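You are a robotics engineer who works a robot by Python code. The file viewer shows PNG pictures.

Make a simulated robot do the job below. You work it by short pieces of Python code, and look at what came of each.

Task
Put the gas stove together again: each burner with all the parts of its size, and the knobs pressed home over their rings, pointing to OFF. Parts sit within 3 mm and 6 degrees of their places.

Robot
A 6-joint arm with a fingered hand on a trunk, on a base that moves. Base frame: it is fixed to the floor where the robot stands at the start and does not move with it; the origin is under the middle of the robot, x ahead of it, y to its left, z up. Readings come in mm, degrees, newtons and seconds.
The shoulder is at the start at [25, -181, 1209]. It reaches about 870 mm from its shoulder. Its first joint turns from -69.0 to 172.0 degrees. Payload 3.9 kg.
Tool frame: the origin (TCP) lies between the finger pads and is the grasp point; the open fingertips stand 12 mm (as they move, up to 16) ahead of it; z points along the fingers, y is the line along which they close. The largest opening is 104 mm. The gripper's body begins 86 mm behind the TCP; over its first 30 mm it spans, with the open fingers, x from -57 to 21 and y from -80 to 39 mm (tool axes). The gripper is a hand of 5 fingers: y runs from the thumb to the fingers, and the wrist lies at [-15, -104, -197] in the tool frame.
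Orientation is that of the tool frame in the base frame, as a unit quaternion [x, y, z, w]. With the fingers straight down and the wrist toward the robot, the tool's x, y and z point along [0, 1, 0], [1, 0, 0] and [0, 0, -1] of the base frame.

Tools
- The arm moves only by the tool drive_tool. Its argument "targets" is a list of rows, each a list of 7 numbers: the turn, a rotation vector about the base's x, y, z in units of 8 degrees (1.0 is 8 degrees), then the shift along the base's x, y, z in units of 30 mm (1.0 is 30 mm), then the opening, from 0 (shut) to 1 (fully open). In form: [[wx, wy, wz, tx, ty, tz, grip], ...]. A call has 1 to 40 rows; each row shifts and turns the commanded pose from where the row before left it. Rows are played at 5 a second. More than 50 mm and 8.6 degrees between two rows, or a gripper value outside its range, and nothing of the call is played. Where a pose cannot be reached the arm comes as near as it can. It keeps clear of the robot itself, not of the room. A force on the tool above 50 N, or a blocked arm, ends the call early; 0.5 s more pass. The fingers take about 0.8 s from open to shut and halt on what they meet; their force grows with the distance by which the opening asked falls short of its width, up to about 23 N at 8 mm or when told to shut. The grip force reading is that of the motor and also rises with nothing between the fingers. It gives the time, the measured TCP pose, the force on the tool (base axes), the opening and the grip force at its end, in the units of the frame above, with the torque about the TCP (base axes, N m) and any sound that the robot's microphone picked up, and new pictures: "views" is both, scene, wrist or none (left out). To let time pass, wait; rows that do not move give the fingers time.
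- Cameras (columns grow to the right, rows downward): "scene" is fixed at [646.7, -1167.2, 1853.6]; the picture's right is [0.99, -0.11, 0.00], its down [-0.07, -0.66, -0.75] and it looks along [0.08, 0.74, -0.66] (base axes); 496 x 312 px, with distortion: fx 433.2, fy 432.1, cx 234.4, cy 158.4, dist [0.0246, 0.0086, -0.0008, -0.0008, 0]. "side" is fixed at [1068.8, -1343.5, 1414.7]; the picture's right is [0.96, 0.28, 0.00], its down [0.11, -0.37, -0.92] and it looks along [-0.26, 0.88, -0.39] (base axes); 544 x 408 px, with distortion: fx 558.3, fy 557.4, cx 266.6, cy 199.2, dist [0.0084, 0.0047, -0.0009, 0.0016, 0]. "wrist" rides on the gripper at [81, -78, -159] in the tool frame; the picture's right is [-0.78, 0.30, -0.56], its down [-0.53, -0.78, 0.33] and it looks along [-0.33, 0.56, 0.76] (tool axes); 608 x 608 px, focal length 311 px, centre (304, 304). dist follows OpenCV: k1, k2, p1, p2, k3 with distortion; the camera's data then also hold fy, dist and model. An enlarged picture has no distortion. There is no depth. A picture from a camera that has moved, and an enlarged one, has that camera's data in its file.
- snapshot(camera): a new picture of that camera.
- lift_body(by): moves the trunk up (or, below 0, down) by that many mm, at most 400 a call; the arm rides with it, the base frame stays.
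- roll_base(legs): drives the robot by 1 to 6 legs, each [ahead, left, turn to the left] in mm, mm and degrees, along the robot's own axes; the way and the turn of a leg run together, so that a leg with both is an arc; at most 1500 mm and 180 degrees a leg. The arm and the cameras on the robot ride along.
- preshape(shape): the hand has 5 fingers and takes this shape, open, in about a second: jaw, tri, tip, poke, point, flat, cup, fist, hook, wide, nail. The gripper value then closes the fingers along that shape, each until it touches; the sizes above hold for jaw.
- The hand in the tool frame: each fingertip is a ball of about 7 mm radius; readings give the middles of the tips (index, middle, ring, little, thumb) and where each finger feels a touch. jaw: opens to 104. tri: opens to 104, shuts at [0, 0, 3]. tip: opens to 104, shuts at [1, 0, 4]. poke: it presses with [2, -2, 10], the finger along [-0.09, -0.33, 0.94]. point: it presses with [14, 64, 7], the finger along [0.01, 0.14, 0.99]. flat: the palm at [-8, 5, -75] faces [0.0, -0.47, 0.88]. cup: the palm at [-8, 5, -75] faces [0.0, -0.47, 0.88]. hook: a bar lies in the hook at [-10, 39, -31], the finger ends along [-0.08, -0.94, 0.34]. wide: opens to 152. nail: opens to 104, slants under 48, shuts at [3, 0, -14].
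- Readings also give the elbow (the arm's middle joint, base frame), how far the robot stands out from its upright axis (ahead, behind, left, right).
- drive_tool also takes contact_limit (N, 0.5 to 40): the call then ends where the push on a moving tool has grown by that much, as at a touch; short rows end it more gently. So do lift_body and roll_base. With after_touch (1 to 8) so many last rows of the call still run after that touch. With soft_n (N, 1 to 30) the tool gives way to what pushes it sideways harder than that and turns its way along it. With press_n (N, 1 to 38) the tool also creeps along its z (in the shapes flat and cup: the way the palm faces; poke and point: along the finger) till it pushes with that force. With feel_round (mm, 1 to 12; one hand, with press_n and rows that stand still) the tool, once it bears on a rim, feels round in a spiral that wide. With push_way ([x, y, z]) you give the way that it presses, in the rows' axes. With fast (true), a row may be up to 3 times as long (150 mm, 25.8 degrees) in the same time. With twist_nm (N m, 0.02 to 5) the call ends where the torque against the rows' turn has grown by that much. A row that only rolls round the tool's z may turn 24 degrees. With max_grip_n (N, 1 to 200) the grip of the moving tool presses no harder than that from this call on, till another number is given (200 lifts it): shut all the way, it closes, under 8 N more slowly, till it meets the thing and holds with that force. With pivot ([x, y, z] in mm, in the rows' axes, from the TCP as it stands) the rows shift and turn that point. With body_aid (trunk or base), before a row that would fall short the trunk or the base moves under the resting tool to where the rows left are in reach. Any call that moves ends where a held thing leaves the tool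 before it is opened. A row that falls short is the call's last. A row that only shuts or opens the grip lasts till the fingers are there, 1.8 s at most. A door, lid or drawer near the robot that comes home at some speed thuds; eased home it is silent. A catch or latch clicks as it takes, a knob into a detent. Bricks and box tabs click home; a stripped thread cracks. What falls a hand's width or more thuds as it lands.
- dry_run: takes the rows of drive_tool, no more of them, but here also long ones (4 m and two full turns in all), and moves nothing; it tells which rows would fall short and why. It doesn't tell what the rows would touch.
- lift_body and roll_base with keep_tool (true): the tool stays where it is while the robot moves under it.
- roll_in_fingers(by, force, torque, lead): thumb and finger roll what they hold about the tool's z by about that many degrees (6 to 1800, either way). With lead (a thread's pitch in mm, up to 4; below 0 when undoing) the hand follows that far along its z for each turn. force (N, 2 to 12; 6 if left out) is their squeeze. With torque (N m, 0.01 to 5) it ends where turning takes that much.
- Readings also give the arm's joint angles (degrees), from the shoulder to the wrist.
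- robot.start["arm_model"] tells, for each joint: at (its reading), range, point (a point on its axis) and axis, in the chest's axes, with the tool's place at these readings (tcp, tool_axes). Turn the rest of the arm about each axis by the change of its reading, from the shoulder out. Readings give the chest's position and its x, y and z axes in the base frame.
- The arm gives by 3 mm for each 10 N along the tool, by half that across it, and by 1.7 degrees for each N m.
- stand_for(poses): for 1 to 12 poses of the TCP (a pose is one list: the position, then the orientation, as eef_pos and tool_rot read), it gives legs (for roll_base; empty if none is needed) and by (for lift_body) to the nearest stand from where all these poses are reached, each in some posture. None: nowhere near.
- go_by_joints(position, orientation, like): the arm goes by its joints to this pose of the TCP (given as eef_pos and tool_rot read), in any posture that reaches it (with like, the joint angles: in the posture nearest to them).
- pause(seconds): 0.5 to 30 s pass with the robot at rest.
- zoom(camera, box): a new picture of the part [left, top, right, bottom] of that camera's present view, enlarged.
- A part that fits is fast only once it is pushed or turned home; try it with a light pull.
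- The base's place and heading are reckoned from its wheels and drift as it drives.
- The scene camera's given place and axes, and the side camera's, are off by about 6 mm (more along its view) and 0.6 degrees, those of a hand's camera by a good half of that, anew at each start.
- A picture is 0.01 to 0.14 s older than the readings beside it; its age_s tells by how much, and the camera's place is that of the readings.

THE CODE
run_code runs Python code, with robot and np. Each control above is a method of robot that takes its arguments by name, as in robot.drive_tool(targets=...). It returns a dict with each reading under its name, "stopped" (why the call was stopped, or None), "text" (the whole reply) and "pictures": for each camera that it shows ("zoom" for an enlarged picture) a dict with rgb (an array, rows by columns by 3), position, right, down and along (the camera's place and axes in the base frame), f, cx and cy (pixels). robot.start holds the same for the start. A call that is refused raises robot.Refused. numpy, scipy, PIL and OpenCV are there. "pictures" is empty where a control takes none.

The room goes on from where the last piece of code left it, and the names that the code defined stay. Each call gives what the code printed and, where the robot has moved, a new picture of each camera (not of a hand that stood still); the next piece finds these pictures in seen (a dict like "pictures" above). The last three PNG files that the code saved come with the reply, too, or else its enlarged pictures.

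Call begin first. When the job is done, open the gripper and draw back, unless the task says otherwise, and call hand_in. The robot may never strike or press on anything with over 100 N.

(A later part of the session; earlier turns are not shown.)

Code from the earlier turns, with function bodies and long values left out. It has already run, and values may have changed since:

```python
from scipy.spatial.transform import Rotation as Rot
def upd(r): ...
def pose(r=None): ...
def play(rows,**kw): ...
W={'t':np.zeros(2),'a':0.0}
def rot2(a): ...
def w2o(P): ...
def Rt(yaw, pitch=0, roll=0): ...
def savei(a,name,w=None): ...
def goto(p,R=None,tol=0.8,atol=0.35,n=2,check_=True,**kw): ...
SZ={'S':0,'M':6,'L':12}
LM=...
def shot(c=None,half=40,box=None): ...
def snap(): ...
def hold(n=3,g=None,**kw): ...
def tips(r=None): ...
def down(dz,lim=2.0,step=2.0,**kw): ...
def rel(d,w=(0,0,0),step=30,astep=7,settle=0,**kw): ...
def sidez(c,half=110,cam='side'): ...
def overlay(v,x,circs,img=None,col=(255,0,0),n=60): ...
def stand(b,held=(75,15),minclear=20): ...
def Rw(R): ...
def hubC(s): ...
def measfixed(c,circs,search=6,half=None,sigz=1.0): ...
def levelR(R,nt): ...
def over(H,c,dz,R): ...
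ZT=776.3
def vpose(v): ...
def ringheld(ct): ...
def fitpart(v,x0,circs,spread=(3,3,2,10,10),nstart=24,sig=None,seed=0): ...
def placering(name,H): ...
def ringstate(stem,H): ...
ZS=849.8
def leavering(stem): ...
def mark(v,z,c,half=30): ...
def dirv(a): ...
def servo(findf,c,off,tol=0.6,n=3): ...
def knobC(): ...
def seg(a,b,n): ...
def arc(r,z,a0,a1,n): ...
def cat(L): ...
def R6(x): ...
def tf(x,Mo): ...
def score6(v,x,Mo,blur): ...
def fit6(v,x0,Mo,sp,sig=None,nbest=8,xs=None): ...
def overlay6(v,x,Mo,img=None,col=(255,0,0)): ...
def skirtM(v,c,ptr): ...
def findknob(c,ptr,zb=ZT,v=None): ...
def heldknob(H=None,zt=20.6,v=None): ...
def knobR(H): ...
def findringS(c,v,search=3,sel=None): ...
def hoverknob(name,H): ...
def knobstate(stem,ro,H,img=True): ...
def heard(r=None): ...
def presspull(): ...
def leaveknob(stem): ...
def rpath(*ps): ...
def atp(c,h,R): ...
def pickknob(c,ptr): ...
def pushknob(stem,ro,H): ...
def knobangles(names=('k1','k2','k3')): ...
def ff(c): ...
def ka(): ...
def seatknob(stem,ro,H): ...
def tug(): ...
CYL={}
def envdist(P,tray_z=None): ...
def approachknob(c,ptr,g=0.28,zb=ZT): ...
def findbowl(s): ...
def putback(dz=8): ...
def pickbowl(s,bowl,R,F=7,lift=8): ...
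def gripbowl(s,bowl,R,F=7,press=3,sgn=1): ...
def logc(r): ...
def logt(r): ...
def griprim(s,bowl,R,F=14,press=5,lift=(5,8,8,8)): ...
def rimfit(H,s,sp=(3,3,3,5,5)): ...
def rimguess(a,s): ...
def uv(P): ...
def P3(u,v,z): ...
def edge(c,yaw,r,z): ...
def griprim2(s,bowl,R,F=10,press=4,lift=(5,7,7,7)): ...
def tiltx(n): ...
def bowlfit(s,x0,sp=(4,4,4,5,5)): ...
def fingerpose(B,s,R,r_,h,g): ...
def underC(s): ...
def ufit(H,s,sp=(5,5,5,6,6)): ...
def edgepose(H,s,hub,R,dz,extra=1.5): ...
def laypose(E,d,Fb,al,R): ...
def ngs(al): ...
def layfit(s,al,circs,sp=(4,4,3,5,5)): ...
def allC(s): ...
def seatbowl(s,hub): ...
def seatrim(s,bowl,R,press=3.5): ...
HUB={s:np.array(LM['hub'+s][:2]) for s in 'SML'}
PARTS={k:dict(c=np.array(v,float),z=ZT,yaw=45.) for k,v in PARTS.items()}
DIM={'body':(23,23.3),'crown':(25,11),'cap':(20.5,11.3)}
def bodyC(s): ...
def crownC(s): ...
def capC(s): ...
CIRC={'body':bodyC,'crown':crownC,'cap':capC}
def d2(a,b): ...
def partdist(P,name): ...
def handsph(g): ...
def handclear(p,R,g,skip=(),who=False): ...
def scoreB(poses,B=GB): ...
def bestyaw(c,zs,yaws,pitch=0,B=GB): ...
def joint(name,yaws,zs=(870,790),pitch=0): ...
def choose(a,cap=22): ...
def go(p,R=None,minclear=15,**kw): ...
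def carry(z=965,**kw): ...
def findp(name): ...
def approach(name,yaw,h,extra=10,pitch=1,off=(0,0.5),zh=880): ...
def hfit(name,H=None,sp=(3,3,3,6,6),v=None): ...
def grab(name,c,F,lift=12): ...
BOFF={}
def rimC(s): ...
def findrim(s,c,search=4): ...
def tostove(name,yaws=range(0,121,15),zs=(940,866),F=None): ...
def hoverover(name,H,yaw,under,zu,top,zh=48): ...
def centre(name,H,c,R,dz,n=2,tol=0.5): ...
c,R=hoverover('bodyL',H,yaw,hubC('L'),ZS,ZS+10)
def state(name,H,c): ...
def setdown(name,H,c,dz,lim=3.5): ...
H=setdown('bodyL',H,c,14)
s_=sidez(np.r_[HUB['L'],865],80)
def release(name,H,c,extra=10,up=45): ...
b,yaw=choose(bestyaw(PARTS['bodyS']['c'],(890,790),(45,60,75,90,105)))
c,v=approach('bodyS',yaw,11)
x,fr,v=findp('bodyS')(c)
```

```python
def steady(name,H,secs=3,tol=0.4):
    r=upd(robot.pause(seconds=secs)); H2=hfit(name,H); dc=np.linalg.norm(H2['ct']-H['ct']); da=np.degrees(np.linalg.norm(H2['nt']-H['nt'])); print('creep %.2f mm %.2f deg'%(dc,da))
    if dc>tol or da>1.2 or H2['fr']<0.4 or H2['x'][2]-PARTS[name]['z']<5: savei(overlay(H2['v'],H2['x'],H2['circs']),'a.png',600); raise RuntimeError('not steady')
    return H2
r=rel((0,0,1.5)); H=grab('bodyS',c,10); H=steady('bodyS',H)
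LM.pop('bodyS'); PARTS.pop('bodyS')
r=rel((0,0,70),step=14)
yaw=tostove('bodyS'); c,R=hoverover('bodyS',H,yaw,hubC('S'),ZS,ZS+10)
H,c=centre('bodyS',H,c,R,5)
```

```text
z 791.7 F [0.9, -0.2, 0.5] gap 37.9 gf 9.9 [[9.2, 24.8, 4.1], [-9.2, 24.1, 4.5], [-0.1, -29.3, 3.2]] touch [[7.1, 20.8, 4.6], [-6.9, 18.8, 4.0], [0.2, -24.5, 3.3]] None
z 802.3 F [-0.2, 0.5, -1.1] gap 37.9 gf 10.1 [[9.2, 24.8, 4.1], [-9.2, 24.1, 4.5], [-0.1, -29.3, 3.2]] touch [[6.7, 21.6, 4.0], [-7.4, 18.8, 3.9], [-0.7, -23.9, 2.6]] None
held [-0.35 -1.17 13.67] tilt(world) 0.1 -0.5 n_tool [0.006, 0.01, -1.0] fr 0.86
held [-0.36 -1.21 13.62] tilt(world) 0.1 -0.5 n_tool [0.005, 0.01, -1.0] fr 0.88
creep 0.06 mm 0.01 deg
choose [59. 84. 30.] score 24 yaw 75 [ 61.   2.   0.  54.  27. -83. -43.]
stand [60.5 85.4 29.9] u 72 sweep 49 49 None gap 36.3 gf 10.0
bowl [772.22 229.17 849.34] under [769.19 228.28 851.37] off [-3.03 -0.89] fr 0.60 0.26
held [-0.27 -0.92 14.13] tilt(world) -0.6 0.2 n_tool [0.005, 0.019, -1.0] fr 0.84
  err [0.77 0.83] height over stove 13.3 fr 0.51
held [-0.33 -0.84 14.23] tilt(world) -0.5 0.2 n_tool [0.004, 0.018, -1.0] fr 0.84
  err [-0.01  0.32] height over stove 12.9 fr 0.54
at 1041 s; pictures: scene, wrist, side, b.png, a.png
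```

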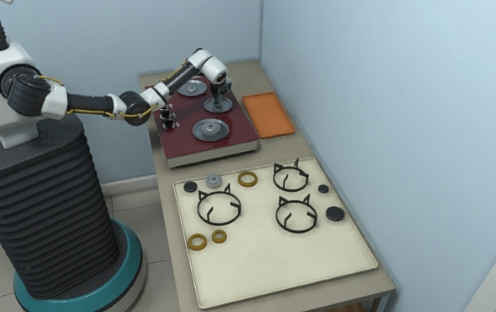

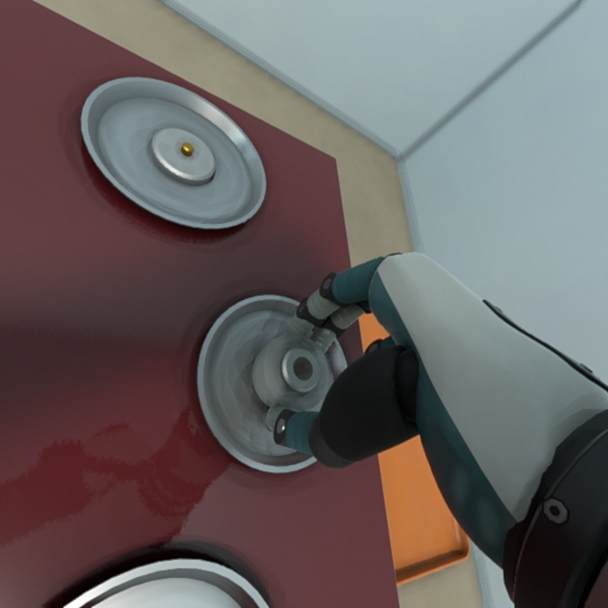

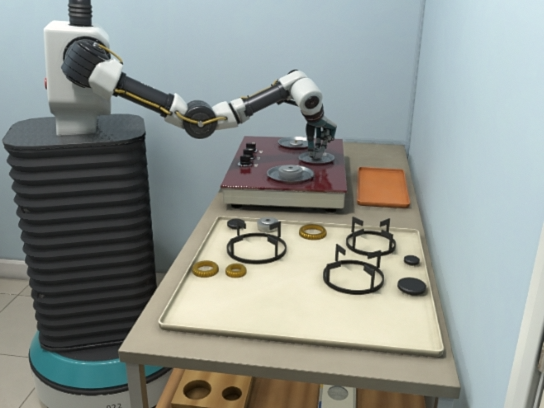

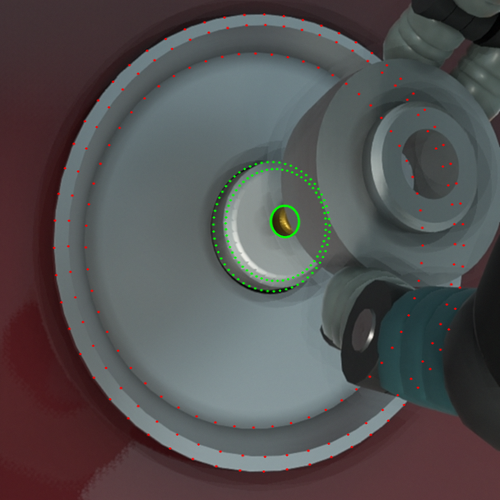

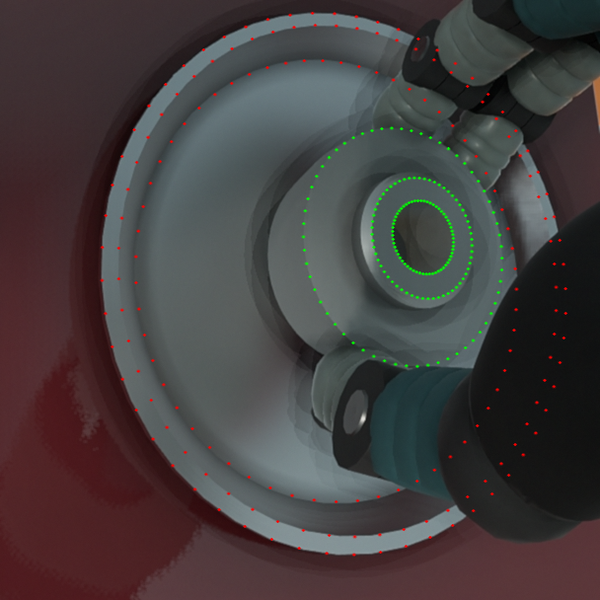

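```python
BOFF['S']=np.zeros(2); c=c+[3.03,0.89,0]
H,c=centre('bodyS',H,c,R,4)
H=setdown('bodyS',H,c,14)
s_=sidez(np.r_[HUB['S'],865],80); savei(s_['rgb'],'b.png',700)
```

```text
held [-0.29 -0.91 14.1 ] tilt(world) -0.2 0.6 n_tool [0.005, 0.02, -1.0] fr 0.84
  err [ 1.24 -1.69] height over stove 11.6 fr 0.52
held [-0.3  -0.91 14.15] tilt(world) -0.3 0.6 n_tool [0.005, 0.019, -1.0] fr 0.85
  err [-0.4   0.79] height over stove 11.8 fr 0.54
held [-0.13 -0.85 14.13] tilt(world) -0.2 0.6 n_tool [0.005, 0.019, -1.0] fr 0.86
  err [-0.15 -1.13] height over stove 11.7 fr 0.51
z 869.8 F [1.4, -0.3, 0.5] gap 36.1 gf 9.9 [[8.7, 24.7, 4.0], [-9.2, 24.1, 4.5], [0.6, -29.0, 3.1]] touch [[6.7, 20.8, 3.6], [-7.1, 19.9, 4.1], [0.5, -23.8, 2.6]] stopped in row 12: the force on the tool changed by as much as was asked; the commanded pose now lies on the row's line, as far along as the tool got
went 6.5 []
held [-0.45 -0.81 13.92] tilt(world) 0.0 -0.1 n_tool [0.014, 0.012, -1.0] fr 0.86
  off [-0.11  0.54] height over stove 2.7 (abs 3.2) tilt [ 0.01 -0.11]
at 1046 s; pictures: scene, wrist, side, a.png, b.png
```

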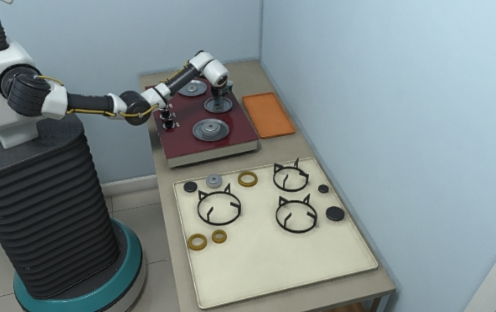

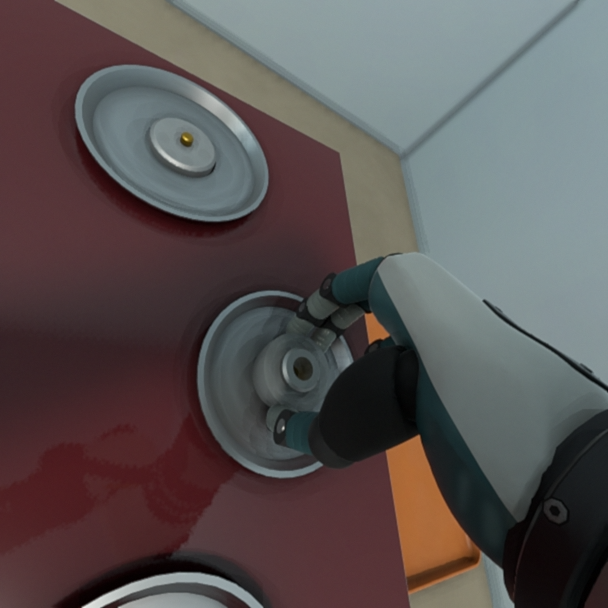

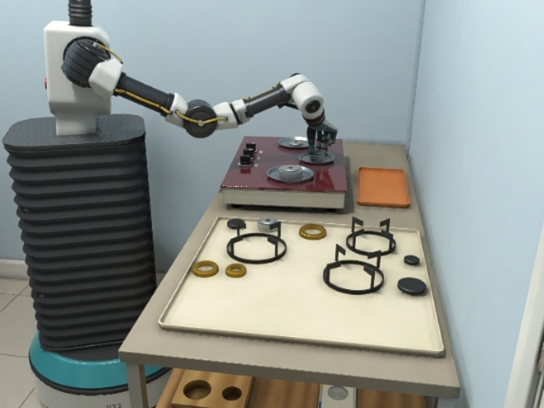

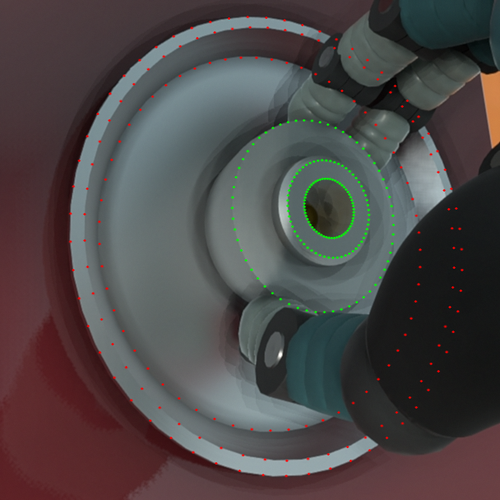

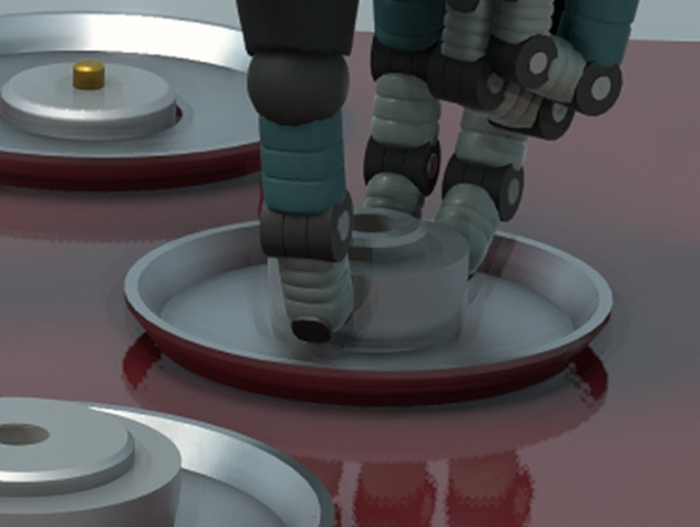

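```python
release('bodyS',H,c); CYL['S']=(HUB['S'],58,880)
cm=w2o(np.r_[HUB['M'],ZS]); x,fr,v=findrim('M',cm,8); xu,fu=fitpart(v,np.r_[x[:3],0,0],hubC('M'),spread=(1.5,1.5,.3,.05,.05),sig=(5,5,.2,.05,.05),nstart=8); print('hubM-bowlM',xu[:2]-x[:2],fr,fu)
r=carry(); b,yaw=choose(bestyaw(PARTS['bodyM']['c'],(890,790),(-15,0,15,25))); r=stand(b,held=(60,15))
c,v=approach('bodyM',yaw,11.5)
x,fr,v=findp('bodyM')(c); savei(overlay(v,x,bodyC('M')),'a.png',500)
```

```text
z 869.7 F [-0.5, -0.3, 0.2] gap 55.4 gf 0.2 [[9.2, 34.6, 3.9], [-8.6, 34.8, 4.2], [0.2, -36.3, 2.8]] touch [] None
[]
bodyS off [-0.15  0.49] height over stove 2.7 tilt [-0.09 -0.08] fr 0.98
hubM-bowlM [-0.88 -0.73] 0.8388888888888889 0.7
choose [59. 84. 20.] score 25 yaw 25 [ 20.  29.   0.  98.  31. -74.  -1.]
stand [62.7 85.3 19.7] u 74 sweep 61 61 None gap 55.3 gf 0.0
hand clear (np.float64(11.812483022251381), 'capM')
reloc ['bodyM', 'crownL'] t [-10.02  -5.66] a 4.43 res [0.24 0.24]
servo 0 err [-0.29  0.07] fr 0.96 z 774.8
servo 2 err [0.62 0.02] fr 0.83 z 776.0
z 793.2 F [-0.1, 0.2, 0.9] gap 66.0 gf 0.1 [[9.3, 40.9, 3.8], [-8.8, 41.3, 4.0], [0.4, -41.9, 2.8]] touch [] None
tip heights [13.4 13.2 13.8]
at 1061 s; pictures: scene, wrist, side, c.png, a.png
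```

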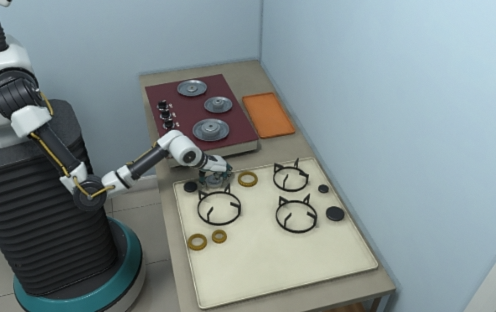

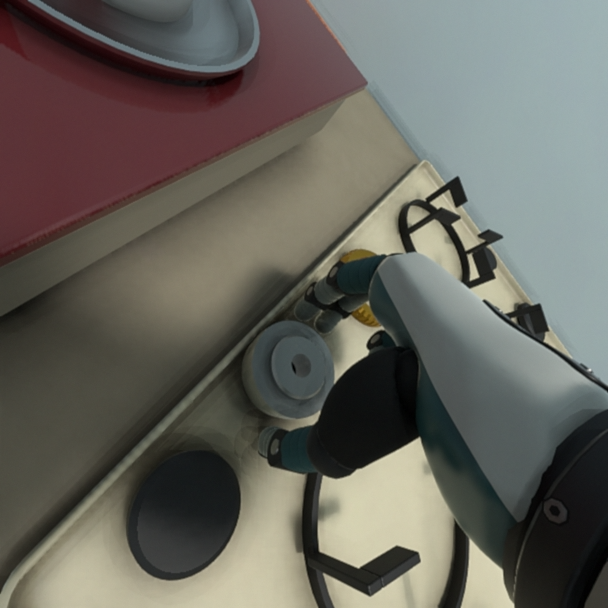

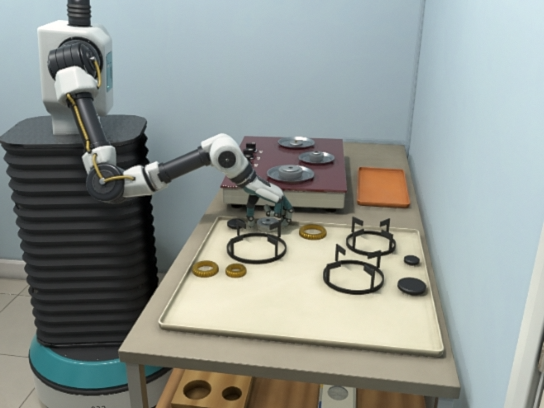

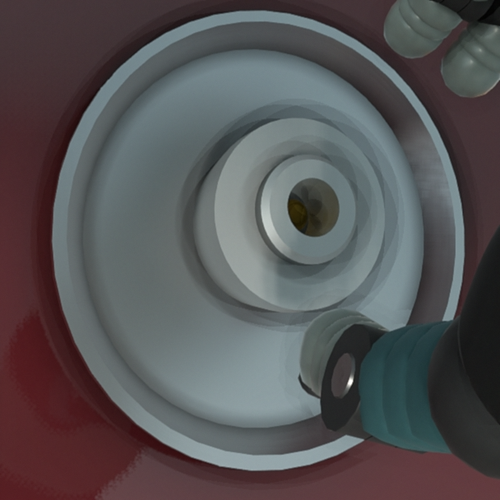

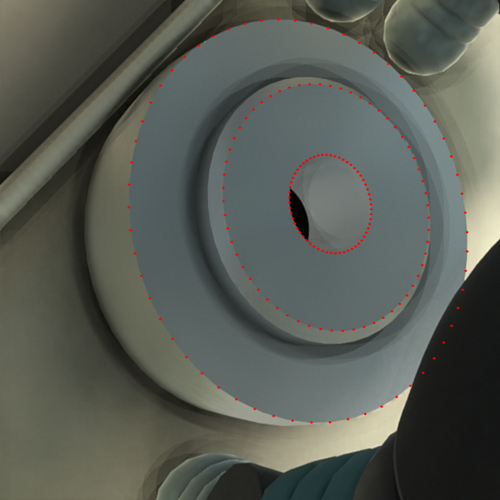

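```python
r=down(2.2,lim=2.5,step=1.2); H=grab('bodyM',c,11); H=steady('bodyM',H)
LM.pop('bodyM'); PARTS.pop('bodyM')
r=rel((0,0,70),step=14)
def hoverover(name,H,yaw,top,off=(0,0),zh=40):
    s=name[-1]; R=levelR(Rw(Rt(yaw,0)),H['nt']); c=w2o(np.r_[HUB[s],ZS])
    go(over(H,np.r_[c[:2],top],zh+25,R),R@Rot.from_euler('x',-6,degrees=True).as_matrix(),step=25,astep=4); goto(over(H,np.r_[c[:2],top],zh,R),R,n=0,step=20)
    snap(); x,fr,v=findrim(s,c,search=18); x,fr,v=findrim(s,x[:3]); W['t']=HUB[s]-rot2(W['a'])@x[:2]; BOFF[s]=np.array(off,float)
    print('bowl',x[:3],'fr %.2f'%fr); assert fr>0.4
    return np.r_[x[:2]+BOFF[s],top],R
yaw=tostove('bodyM'); c,R=hoverover('bodyM',H,yaw,ZS+10,off=(-0.6,-0.5))
H,c=centre('bodyM',H,c,R,5)
```

```text
z 791.3 F [0.8, -0.8, -0.4] gap 49.6 gf 10.8 [[9.7, 32.2, 4.3], [-8.7, 29.8, 3.8], [-0.2, -34.7, 2.6]] touch [[8.5, 27.8, 3.6], [-7.0, 25.4, 4.4], [0.1, -28.8, 3.2]] None
z 802.1 F [0.5, -0.9, -1.2] gap 49.6 gf 10.6 [[9.7, 32.2, 4.3], [-8.4, 29.9, 3.7], [-1.1, -35.0, 3.5]] touch [[8.1, 26.4, 4.6], [-6.8, 25.5, 3.4], [0.0, -29.4, 3.0]] None
held [ 1.29 -0.6  13.51] tilt(world) -1.3 -0.9 n_tool [0.028, 0.002, -1.0] fr 0.82
held [ 1.28 -0.63 13.53] tilt(world) -1.3 -0.9 n_tool [0.028, 0.002, -1.0] fr 0.82
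creep 0.03 mm 0.02 deg
choose [66. 34. 50.] score 22 yaw 75 [ 50.   1.   0.  72.  16. -84. -22.]
stand [63.6 39.9 50.5] u 69 sweep 52 52 None gap 49.0 gf 10.8
bowl [686.49 372.07 849.1 ] fr 0.56
held [ 1.6  -0.3  13.97] tilt(world) -0.1 0.9 n_tool [0.009, 0.002, -1.0] fr 0.82
  err [ 2.47 -1.01] height over stove 12.2 fr 0.54
held [ 1.6  -0.34 13.93] tilt(world) -0.0 0.8 n_tool [0.01, 0.003, -1.0] fr 0.84
  err [ 0.46 -0.51] height over stove 11.9 fr 0.52
held [ 1.59 -0.32 13.99] tilt(world) -0.1 0.8 n_tool [0.009, 0.003, -1.0] fr 0.84
  err [-0.42 -0.18] height over stove 12.9 fr 0.55
at 1081 s; pictures: scene, wrist, side, a.png
```

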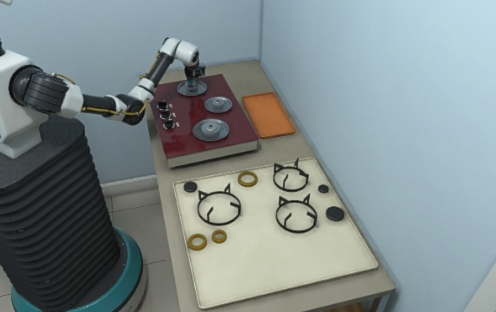

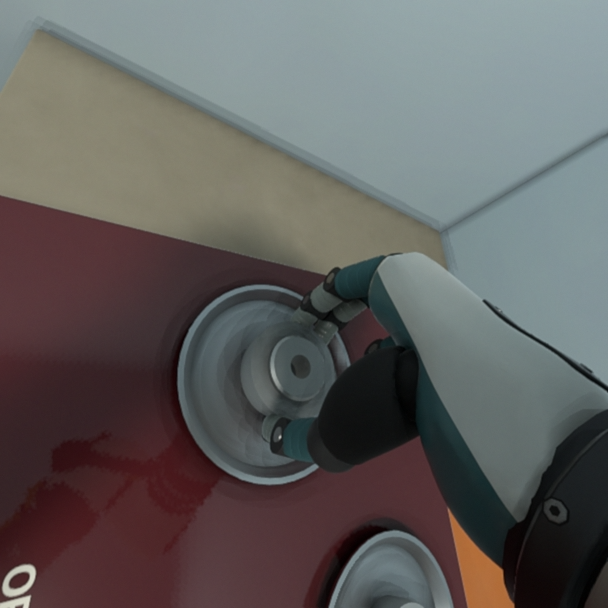

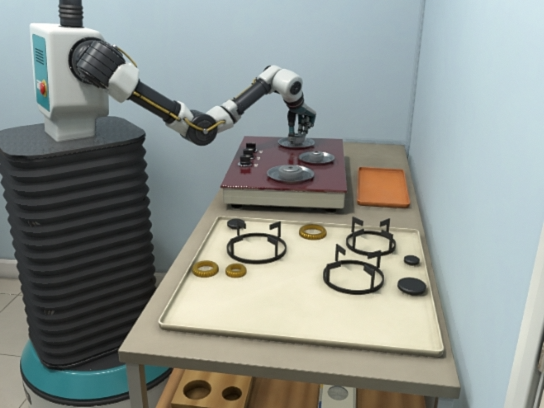

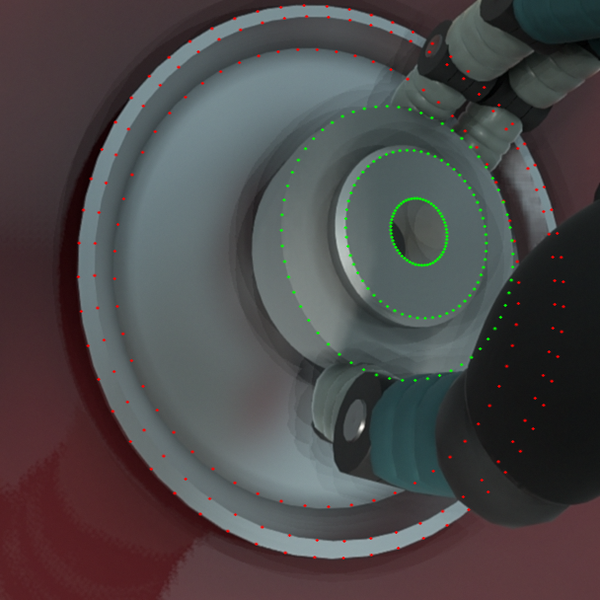

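```python
H=setdown('bodyM',H,c,14)
assert H['x'][2]-ZS<5 and np.hypot(*H['x'][3:])<2
release('bodyM',H,c); CYL['M']=(HUB['M'],64,880)
for n in ('crownS','crownM','crownL'):
    g=(2*(25+SZ[n[-1]])+10)/104
    print(n,[(y,int(handclear(np.r_[PARTS[n]['c'],ZT+10],Rt(y),g,(n,)))) for y in range(-45,121,15)])
```

```text
z 868.5 F [-2.2, -0.3, 0.0] gap 48.7 gf 11.1 [[7.5, 31.4, 3.9], [-8.4, 29.9, 3.7], [-0.7, -35.7, 3.6]] touch [[7.5, 27.4, 4.1], [-7.6, 24.9, 3.9], [0.9, -28.8, 3.5]] stopped in row 12: the force on the tool changed by as much as was asked; the commanded pose now lies on the row's line, as far along as the tool got
went 9.8 []
held [ 1.85 -0.77 13.5 ] tilt(world) -0.4 0.6 n_tool [0.017, 0.006, -1.0] fr 0.83
  off [0.52 0.25] height over stove 3.1 (abs 4.9) tilt [-0.4   0.55]
z 868.5 F [0.1, 0.9, -0.1] gap 67.7 gf 0.0 [[9.0, 40.1, 4.2], [-7.9, 41.4, 3.4], [-0.4, -42.0, 2.3]] touch [] None
[]
bodyM off [0.46 0.06] height over stove 2.7 tilt [0.01 0.02] fr 0.99
crownS [(-45, 15), (-30, 8), (-15, 0), (0, -4), (15, -5), (30, -1), (45, 4), (60, 0), (75, 0), (90, 0), (105, 0), (120, 3)]
crownM [(-45, 0), (-30, -8), (-15, -6), (0, -6), (15, -5), (30, -5), (45, -8), (60, -1), (75, 8), (90, 17), (105, 12), (120, 1)]
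crownL [(-45, 7), (-30, 16), (-15, 27), (0, 30), (15, 32), (30, 20), (45, 10), (60, 2), (75, -1), (90, -2), (105, -2), (120, -1)]
at 1087 s; pictures: scene, wrist, side, a.png, c.png
```

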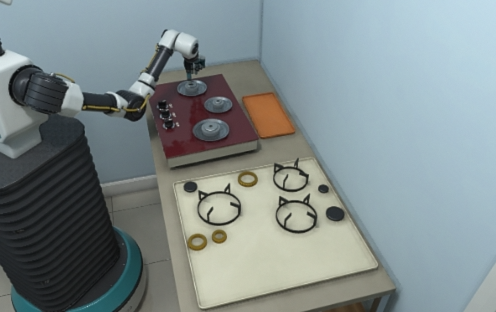

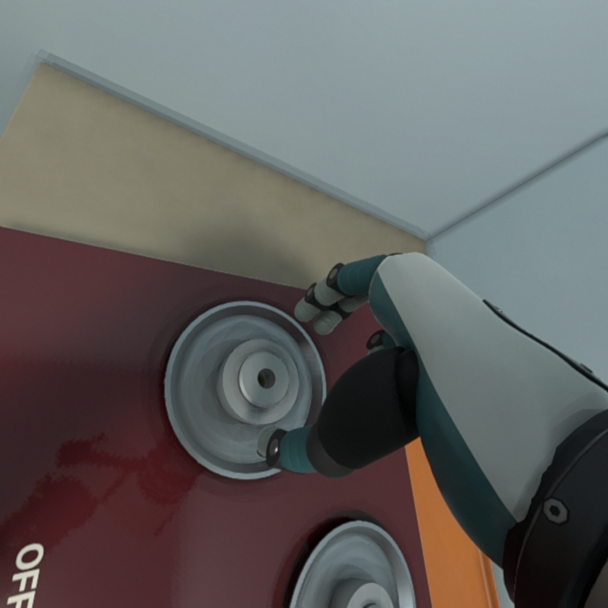

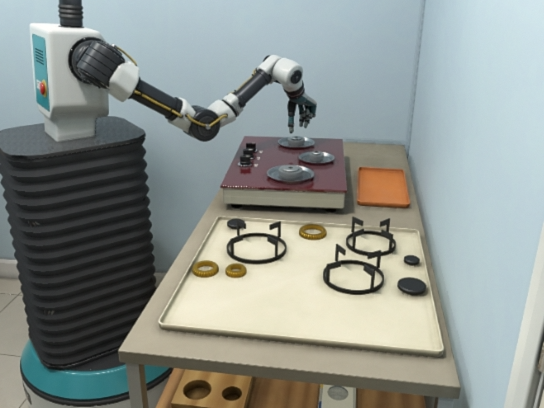

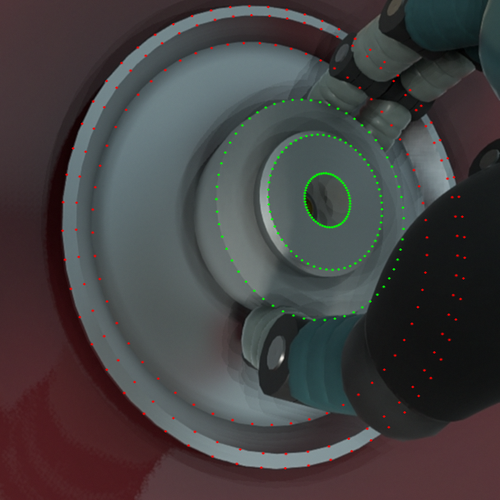

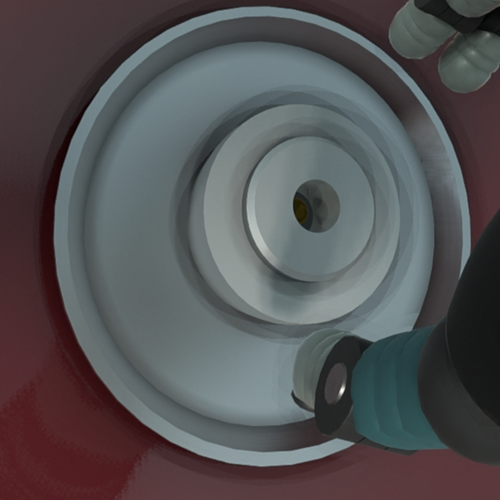

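```python
BOFF['M']=np.array([-0.15,-0.45]); BOFF['S']=np.array([-0.15,0.5]); BOFF['L']=np.array([0.35,-0.3])
r=carry(); b,yaw=choose(bestyaw(PARTS['crownL']['c'],(890,787),(0,15))); r=stand(b,held=(60,15))
c,v=approach('crownL',yaw,9,extra=8,pitch=1.0)
r=down(5,lim=2,step=1); r=hold(3,press_n=3); logt(r); print(tips()[[0,1,4],2]-ZT)
x,fr,v=findp('crownL')(c); savei(overlay(v,x,crownC('L')),'a.png',600)
s_=sidez(np.r_[PARTS['crownL']['c'],790],70); savei(s_['rgb'],'b.png',700)
```

```text
choose [66. 34. 30.] score 25 yaw 15 [ 33.  29.   0.  74.  22. -67.   7.]
stand [63.  28.8 30.6] u 66 sweep 60 60 None gap 67.6 gf 0.1
hand clear (np.float64(33.48419047032533), 'trayrim')
reloc ['crownL'] t [-9.22 -1.52] a 4.43 res [0.]
servo 1 err [-0.15 -0.1 ] fr 0.94 z 776.5
servo 1 err [0.04 0.26] fr 0.90 z 777.2
z 789.0 F [-0.2, 1.3, -0.3] gap 81.9 gf 0.0 [[8.7, 48.0, 4.5], [-7.9, 48.0, 4.2], [0.8, -49.0, 2.8]] touch [] None
tip heights [9.4  9.74 8.66]
z 785.5 F [-0.8, 1.0, 3.5] gap 83.0 gf 0.0 [[8.7, 48.0, 4.5], [-7.9, 48.0, 4.2], [0.8, -49.0, 2.8]] touch [[-11.7, 49.3, 12.9], [3.1, -53.5, 11.2]] None
[5.63 5.96 5.43]
at 1103 s; pictures: scene, wrist, side, a.png, b.png
```

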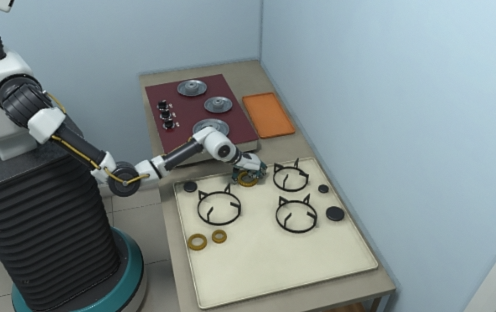

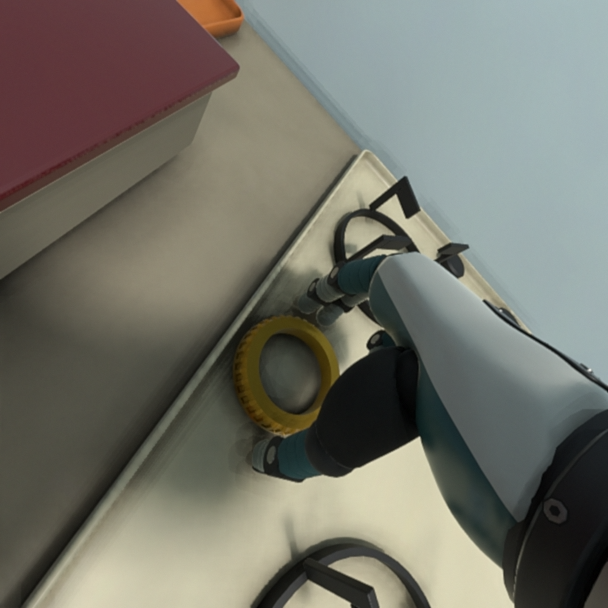

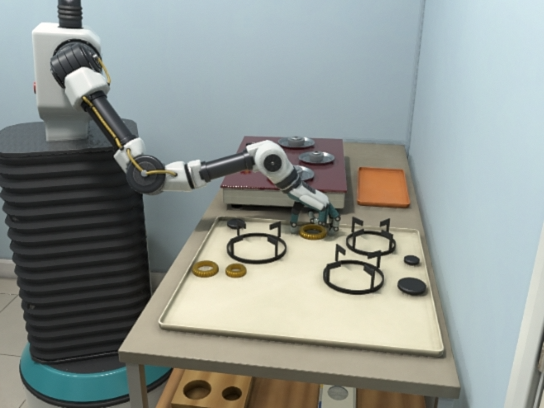

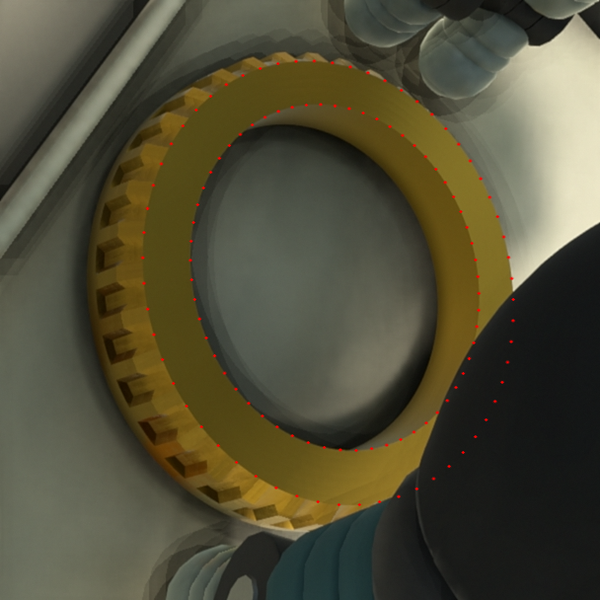

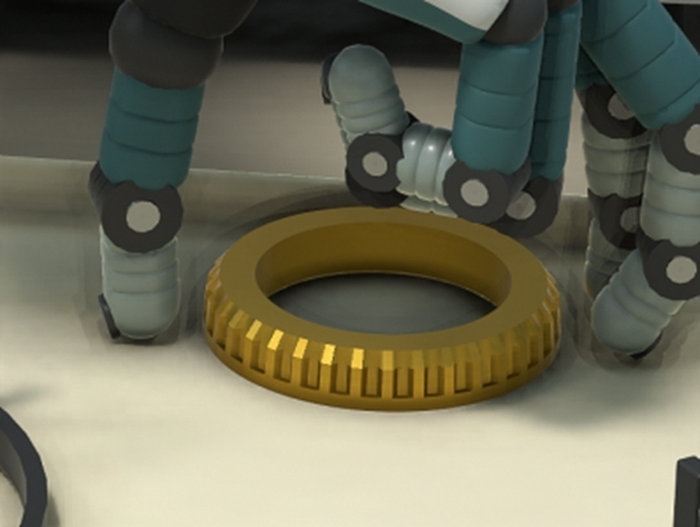

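```python
c=x[:3]; H=grab('crownL',c,8); H=steady('crownL',H,6)
savei(overlay(H['v'],H['x'],crownC('L')),'a.png',500)
s_=sidez(np.r_[PARTS['crownL']['c'],800],70); savei(s_['rgb'],'b.png',700)
```

```text
z 785.3 F [-0.7, 0.5, 4.9] gap 64.3 gf 8.4 [[8.6, 37.6, 4.3], [-8.5, 36.8, 3.4], [0.0, -42.6, 2.8]] touch [[7.8, 32.7, 5.0], [-7.0, 31.5, 4.5], [1.8, -42.3, 7.5]] None
z 796.2 F [0.3, 0.1, -1.6] gap 64.3 gf 8.1 [[8.6, 37.6, 4.3], [-8.5, 36.8, 3.4], [0.0, -41.5, 3.5]] touch [[8.7, 32.8, 5.0], [-6.7, 31.9, 3.7], [-0.1, -36.2, 4.1]] None
held [ 0.34 -1.48  8.3 ] tilt(world) -0.9 -0.5 n_tool [0.015, 0.011, -1.0] fr 0.82
held [ 0.48 -1.01  8.61] tilt(world) 0.4 -0.1 n_tool [-0.008, 0.014, -1.0] fr 0.81
creep 0.57 mm 1.30 deg
Traceback (most recent call last):
  File "code160", line 2, in <module>
    c=x[:3]; H=grab('crownL',c,8); H=steady('crownL',H,6)
                                     ~~~~~~^^^^^^^^^^^^^^
  File "code154", line 4, in steady
    if dc>tol or da>1.2 or H2['fr']<0.4 or H2['x'][2]-PARTS[name]['z']<5: savei(overlay(H2['v'],H2['x'],H2['circs']),'a.png',600); raise RuntimeError('not steady')
                                                                                                                                   ^^^^^^^^^^^^^^^^^^^^^^^^^^^^^^^^
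RuntimeError: not steady
at 1111 s; pictures: scene, wrist, side, a.png
```

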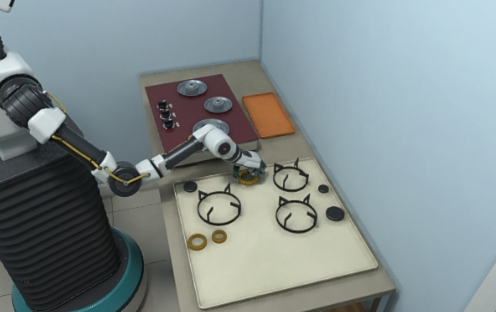

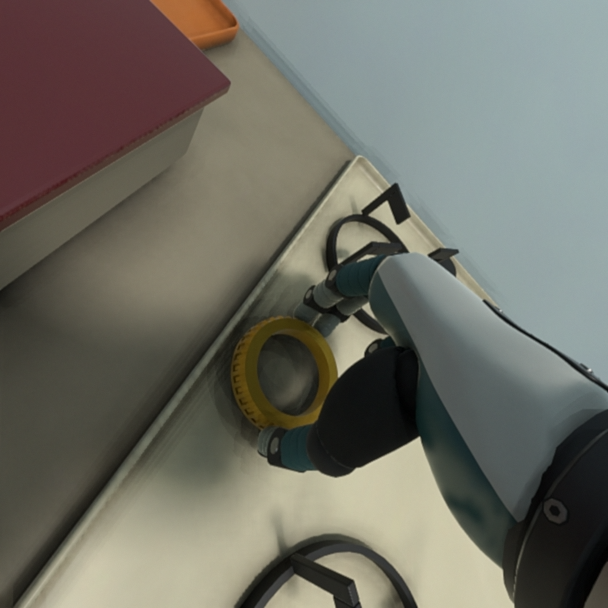

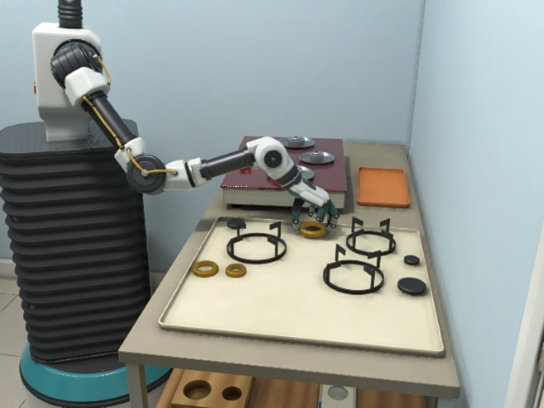

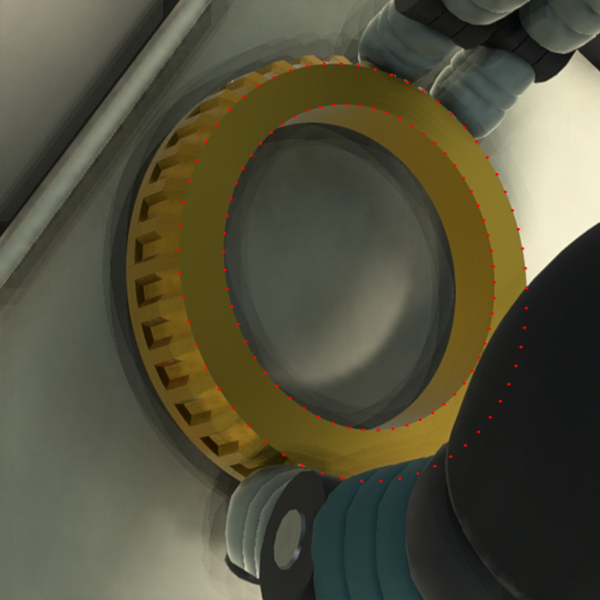

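```python
H=hfit('crownL',H)
for i in range(2):
    r=upd(robot.pause(seconds=5)); H=hfit('crownL',H)
savei(H['v']['rgb'],'a.png',300)
```

```text
held [ 0.48 -1.02  8.59] tilt(world) 0.4 -0.1 n_tool [-0.008, 0.014, -1.0] fr 0.81
held [ 0.46 -1.1   8.35] tilt(world) -0.1 0.1 n_tool [-0.0, 0.019, -1.0] fr 0.82
held [ 0.45 -1.13  8.33] tilt(world) -0.1 0.1 n_tool [-0.0, 0.02, -1.0] fr 0.83
at 1121 s; pictures: scene, wrist, side, a.png
```

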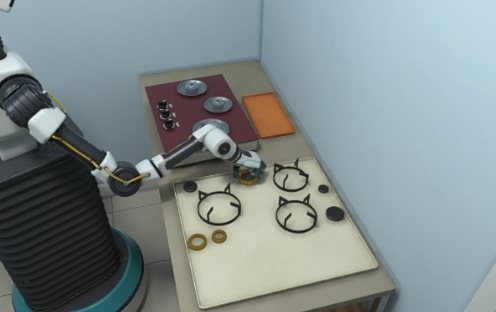

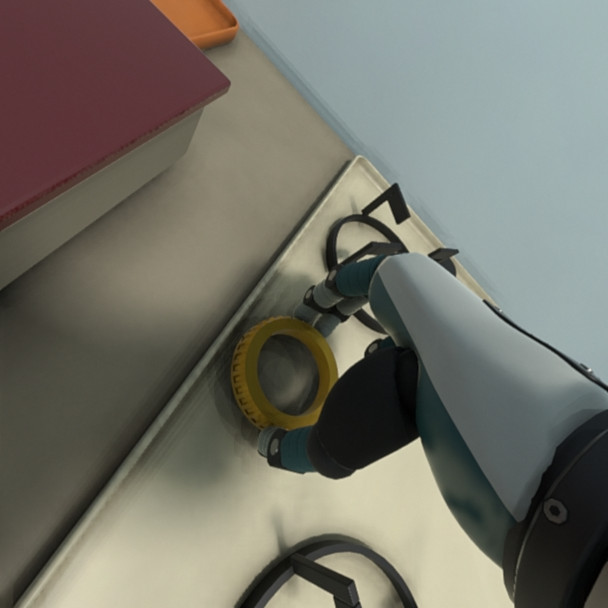

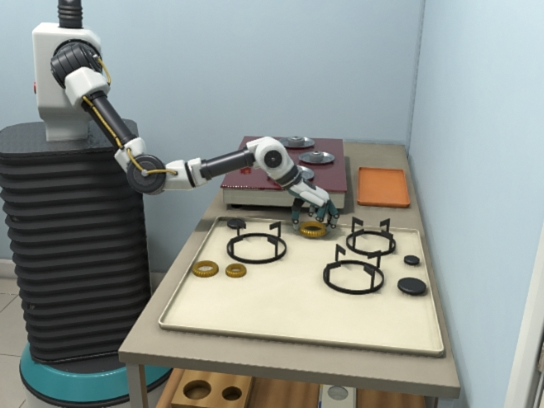

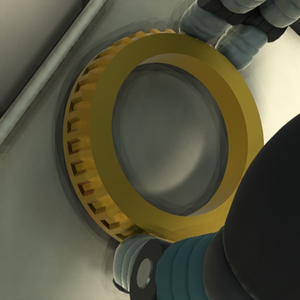

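```python
LM.pop('crownL'); PARTS.pop('crownL')
r=rel((0,0,70),step=14)
yaw=tostove('crownL',zs=(955,880)); c,R=hoverover('crownL',H,yaw,ZS+26,off=BOFF['L'],zh=35)
H,c=centre('crownL',H,c,R,5)
```

```text
choose [59. 84. 40.] score 24 yaw 75 [ 25.  46.   0. 101.  65. -84. -23.]
stand [62.4 80.7 39.8] u 73 sweep 48 48 None gap 63.9 gf 8.2
bowl [715.91  67.59 849.85] fr 0.50
held [ 0.43 -1.1   9.18] tilt(world) -0.1 -0.5 n_tool [0.011, 0.014, -1.0] fr 0.79
  err [ 1.11 -0.92] height over stove 29.3 fr 0.57
held [ 0.39 -1.08  9.22] tilt(world) -0.1 -0.5 n_tool [0.012, 0.014, -1.0] fr 0.79
  err [ 0.33 -0.66] height over stove 28.7 fr 0.56
held [ 0.41 -1.13  9.15] tilt(world) -0.1 -0.5 n_tool [0.011, 0.014, -1.0] fr 0.79
  err [-0.15 -0.12] height over stove 28.6 fr 0.56
at 1135 s; pictures: scene, wrist, side, a.png
```

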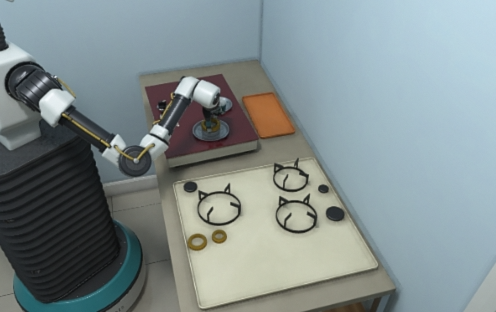

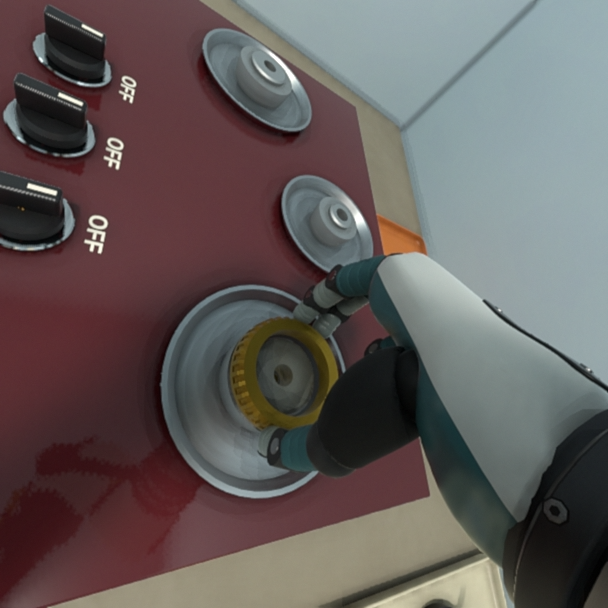

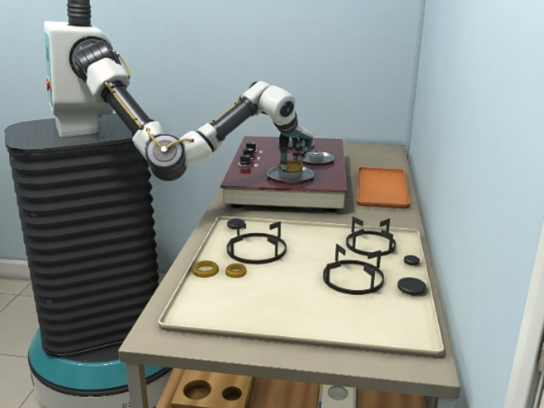

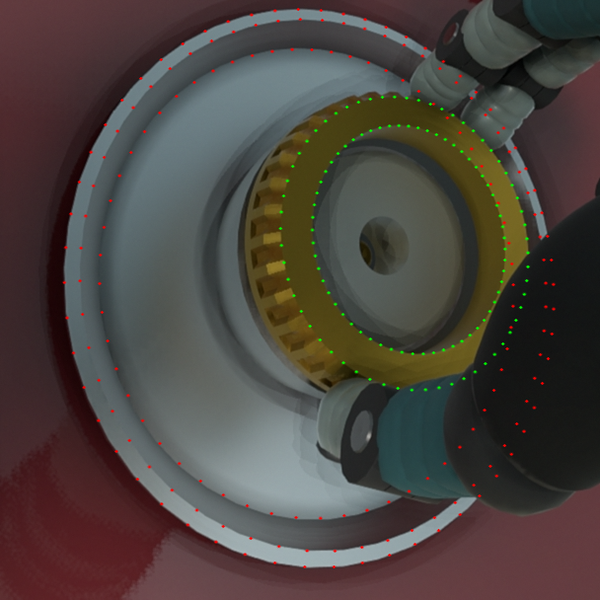

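```python
H=setdown('crownL',H,c,12,lim=3)
assert H['x'][2]-ZS<23.5 and np.hypot(*H['x'][3:])<2.5
release('crownL',H,c,extra=8); CYL['L']=(HUB['L'],70,888)
s_=sidez(np.r_[HUB['L'],870],80); savei(s_['rgb'],'b.png',700)
```

```text
z 882.4 F [-2.0, -0.1, 0.7] gap 64.5 gf 8.3 [[8.6, 37.6, 4.3], [-8.1, 37.3, 3.4], [0.0, -41.5, 3.5]] touch [[7.7, 33.3, 5.7], [-7.0, 32.6, 3.9], [-0.7, -36.1, 3.9]] stopped in row 9: the force on the tool changed by as much as was asked; the commanded pose now lies on the row's line, as far along as the tool got
went 7.4 []
held [ 0.45 -1.09  9.07] tilt(world) 0.3 -0.1 n_tool [0.005, 0.011, -1.0] fr 0.81
  off [0.55 0.04] height over stove 21.8 (abs 22.0) tilt [ 0.3  -0.14]
z 881.7 F [0.7, -0.3, -0.9] gap 83.7 gf 0.1 [[9.3, 48.3, 3.8], [-8.3, 48.1, 4.2], [0.0, -49.7, 3.1]] touch [] None
[]
crownL off [ 0.3  -0.09] height over stove 21.9 tilt [-0.05 -0.18] fr 0.91
at 1141 s; pictures: scene, wrist, side, a.png, c.png, b.png
```

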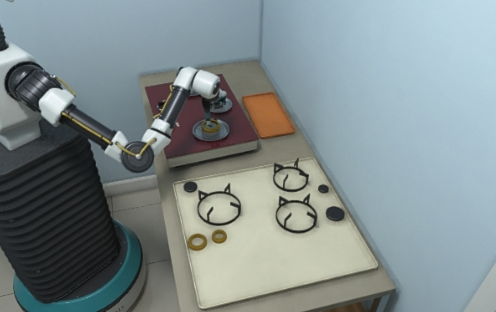

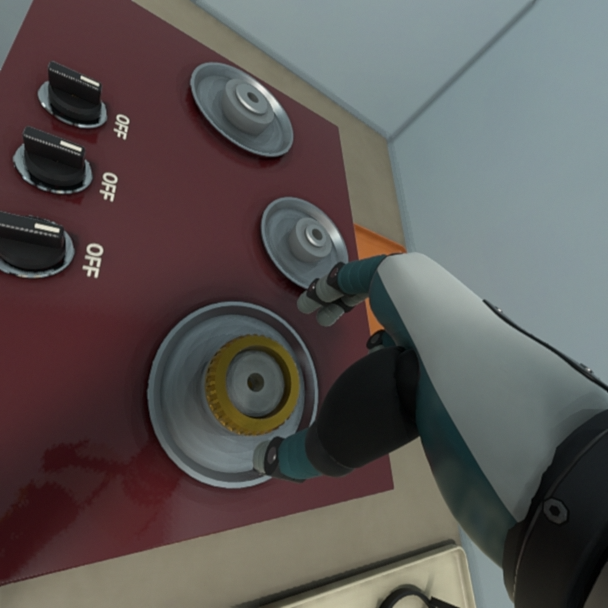

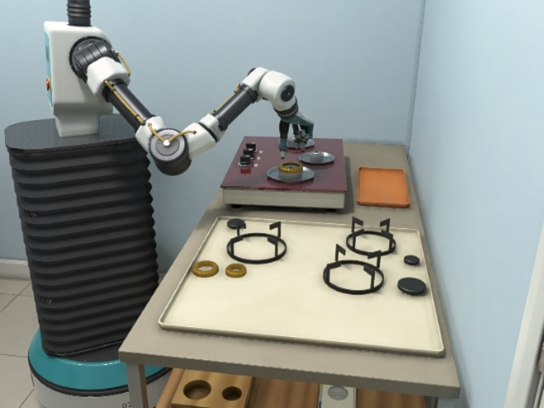

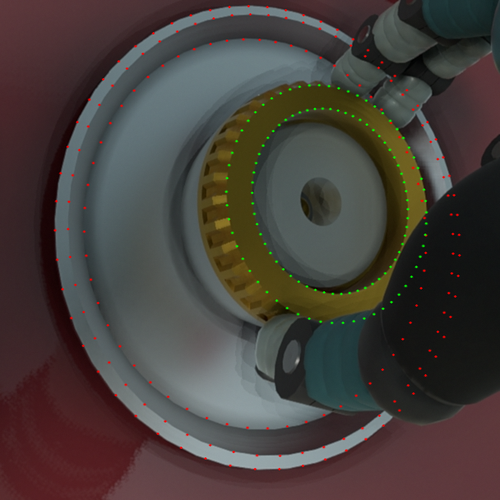

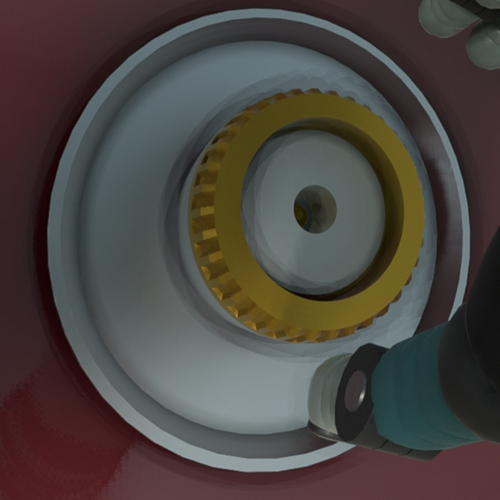

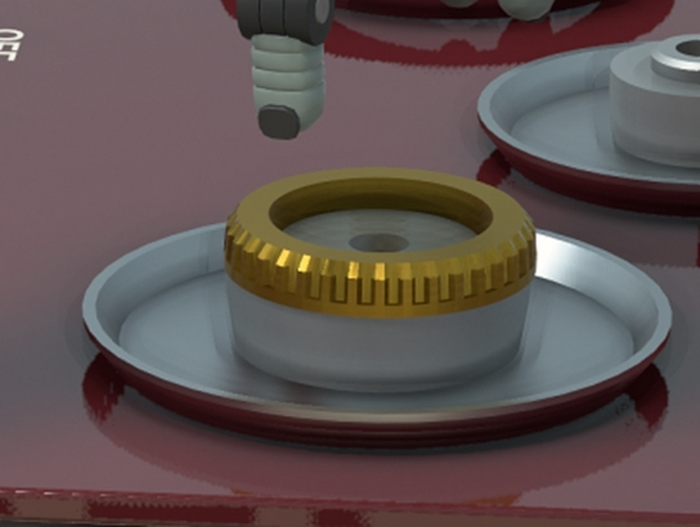

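```python
DIM['crown']=(23.2,11)
for n in ('crownS','crownM'):
    g=(2*(23.2+SZ[n[-1]])+10)/104
    print(n,[(y,)+tuple(int(o) if i==0 else o for i,o in enumerate(handclear(np.r_[PARTS[n]['c'],ZT+9.5],Rt(y),g,(n,),True))) for y in (-55,-45,-35,-25,45,75,85,95,105)])
aS=bestyaw(PARTS['crownS']['c'],(890,787),(-45,-35)); choose(aS)
aM=bestyaw(PARTS['crownM']['c'],(890,787),(82,90,100)); choose(aM)
```

```text
crownS [(-55, 12, 'supL'), (-45, 15, 'supL'), (-35, 14, 'crownM'), (-25, 7, 'crownM'), (45, 4, 'supL'), (75, 0, 'supL'), (85, 0, 'supL'), (95, 0, 'supL'), (105, 0, 'supL')]
crownM [(-55, 6, 'trayrim'), (-45, 0, 'trayrim'), (-35, -4, 'trayrim'), (-25, -8, 'trayrim'), (45, -7, 'trayrim'), (75, 9, 'trayrim'), (85, 16, 'supL'), (95, 19, 'trayrim'), (105, 12, 'trayrim')]
choose [59. 84. 10.] score 25 yaw -35 [ 28.  29.   0.  78.   4. -73.  40.]
choose [  37. -121.   20.] score 23 yaw 82 [ 22.  45.   0.  88.  77. -87. -60.]
at 1141 s; pictures: none, as the robot has not moved
```

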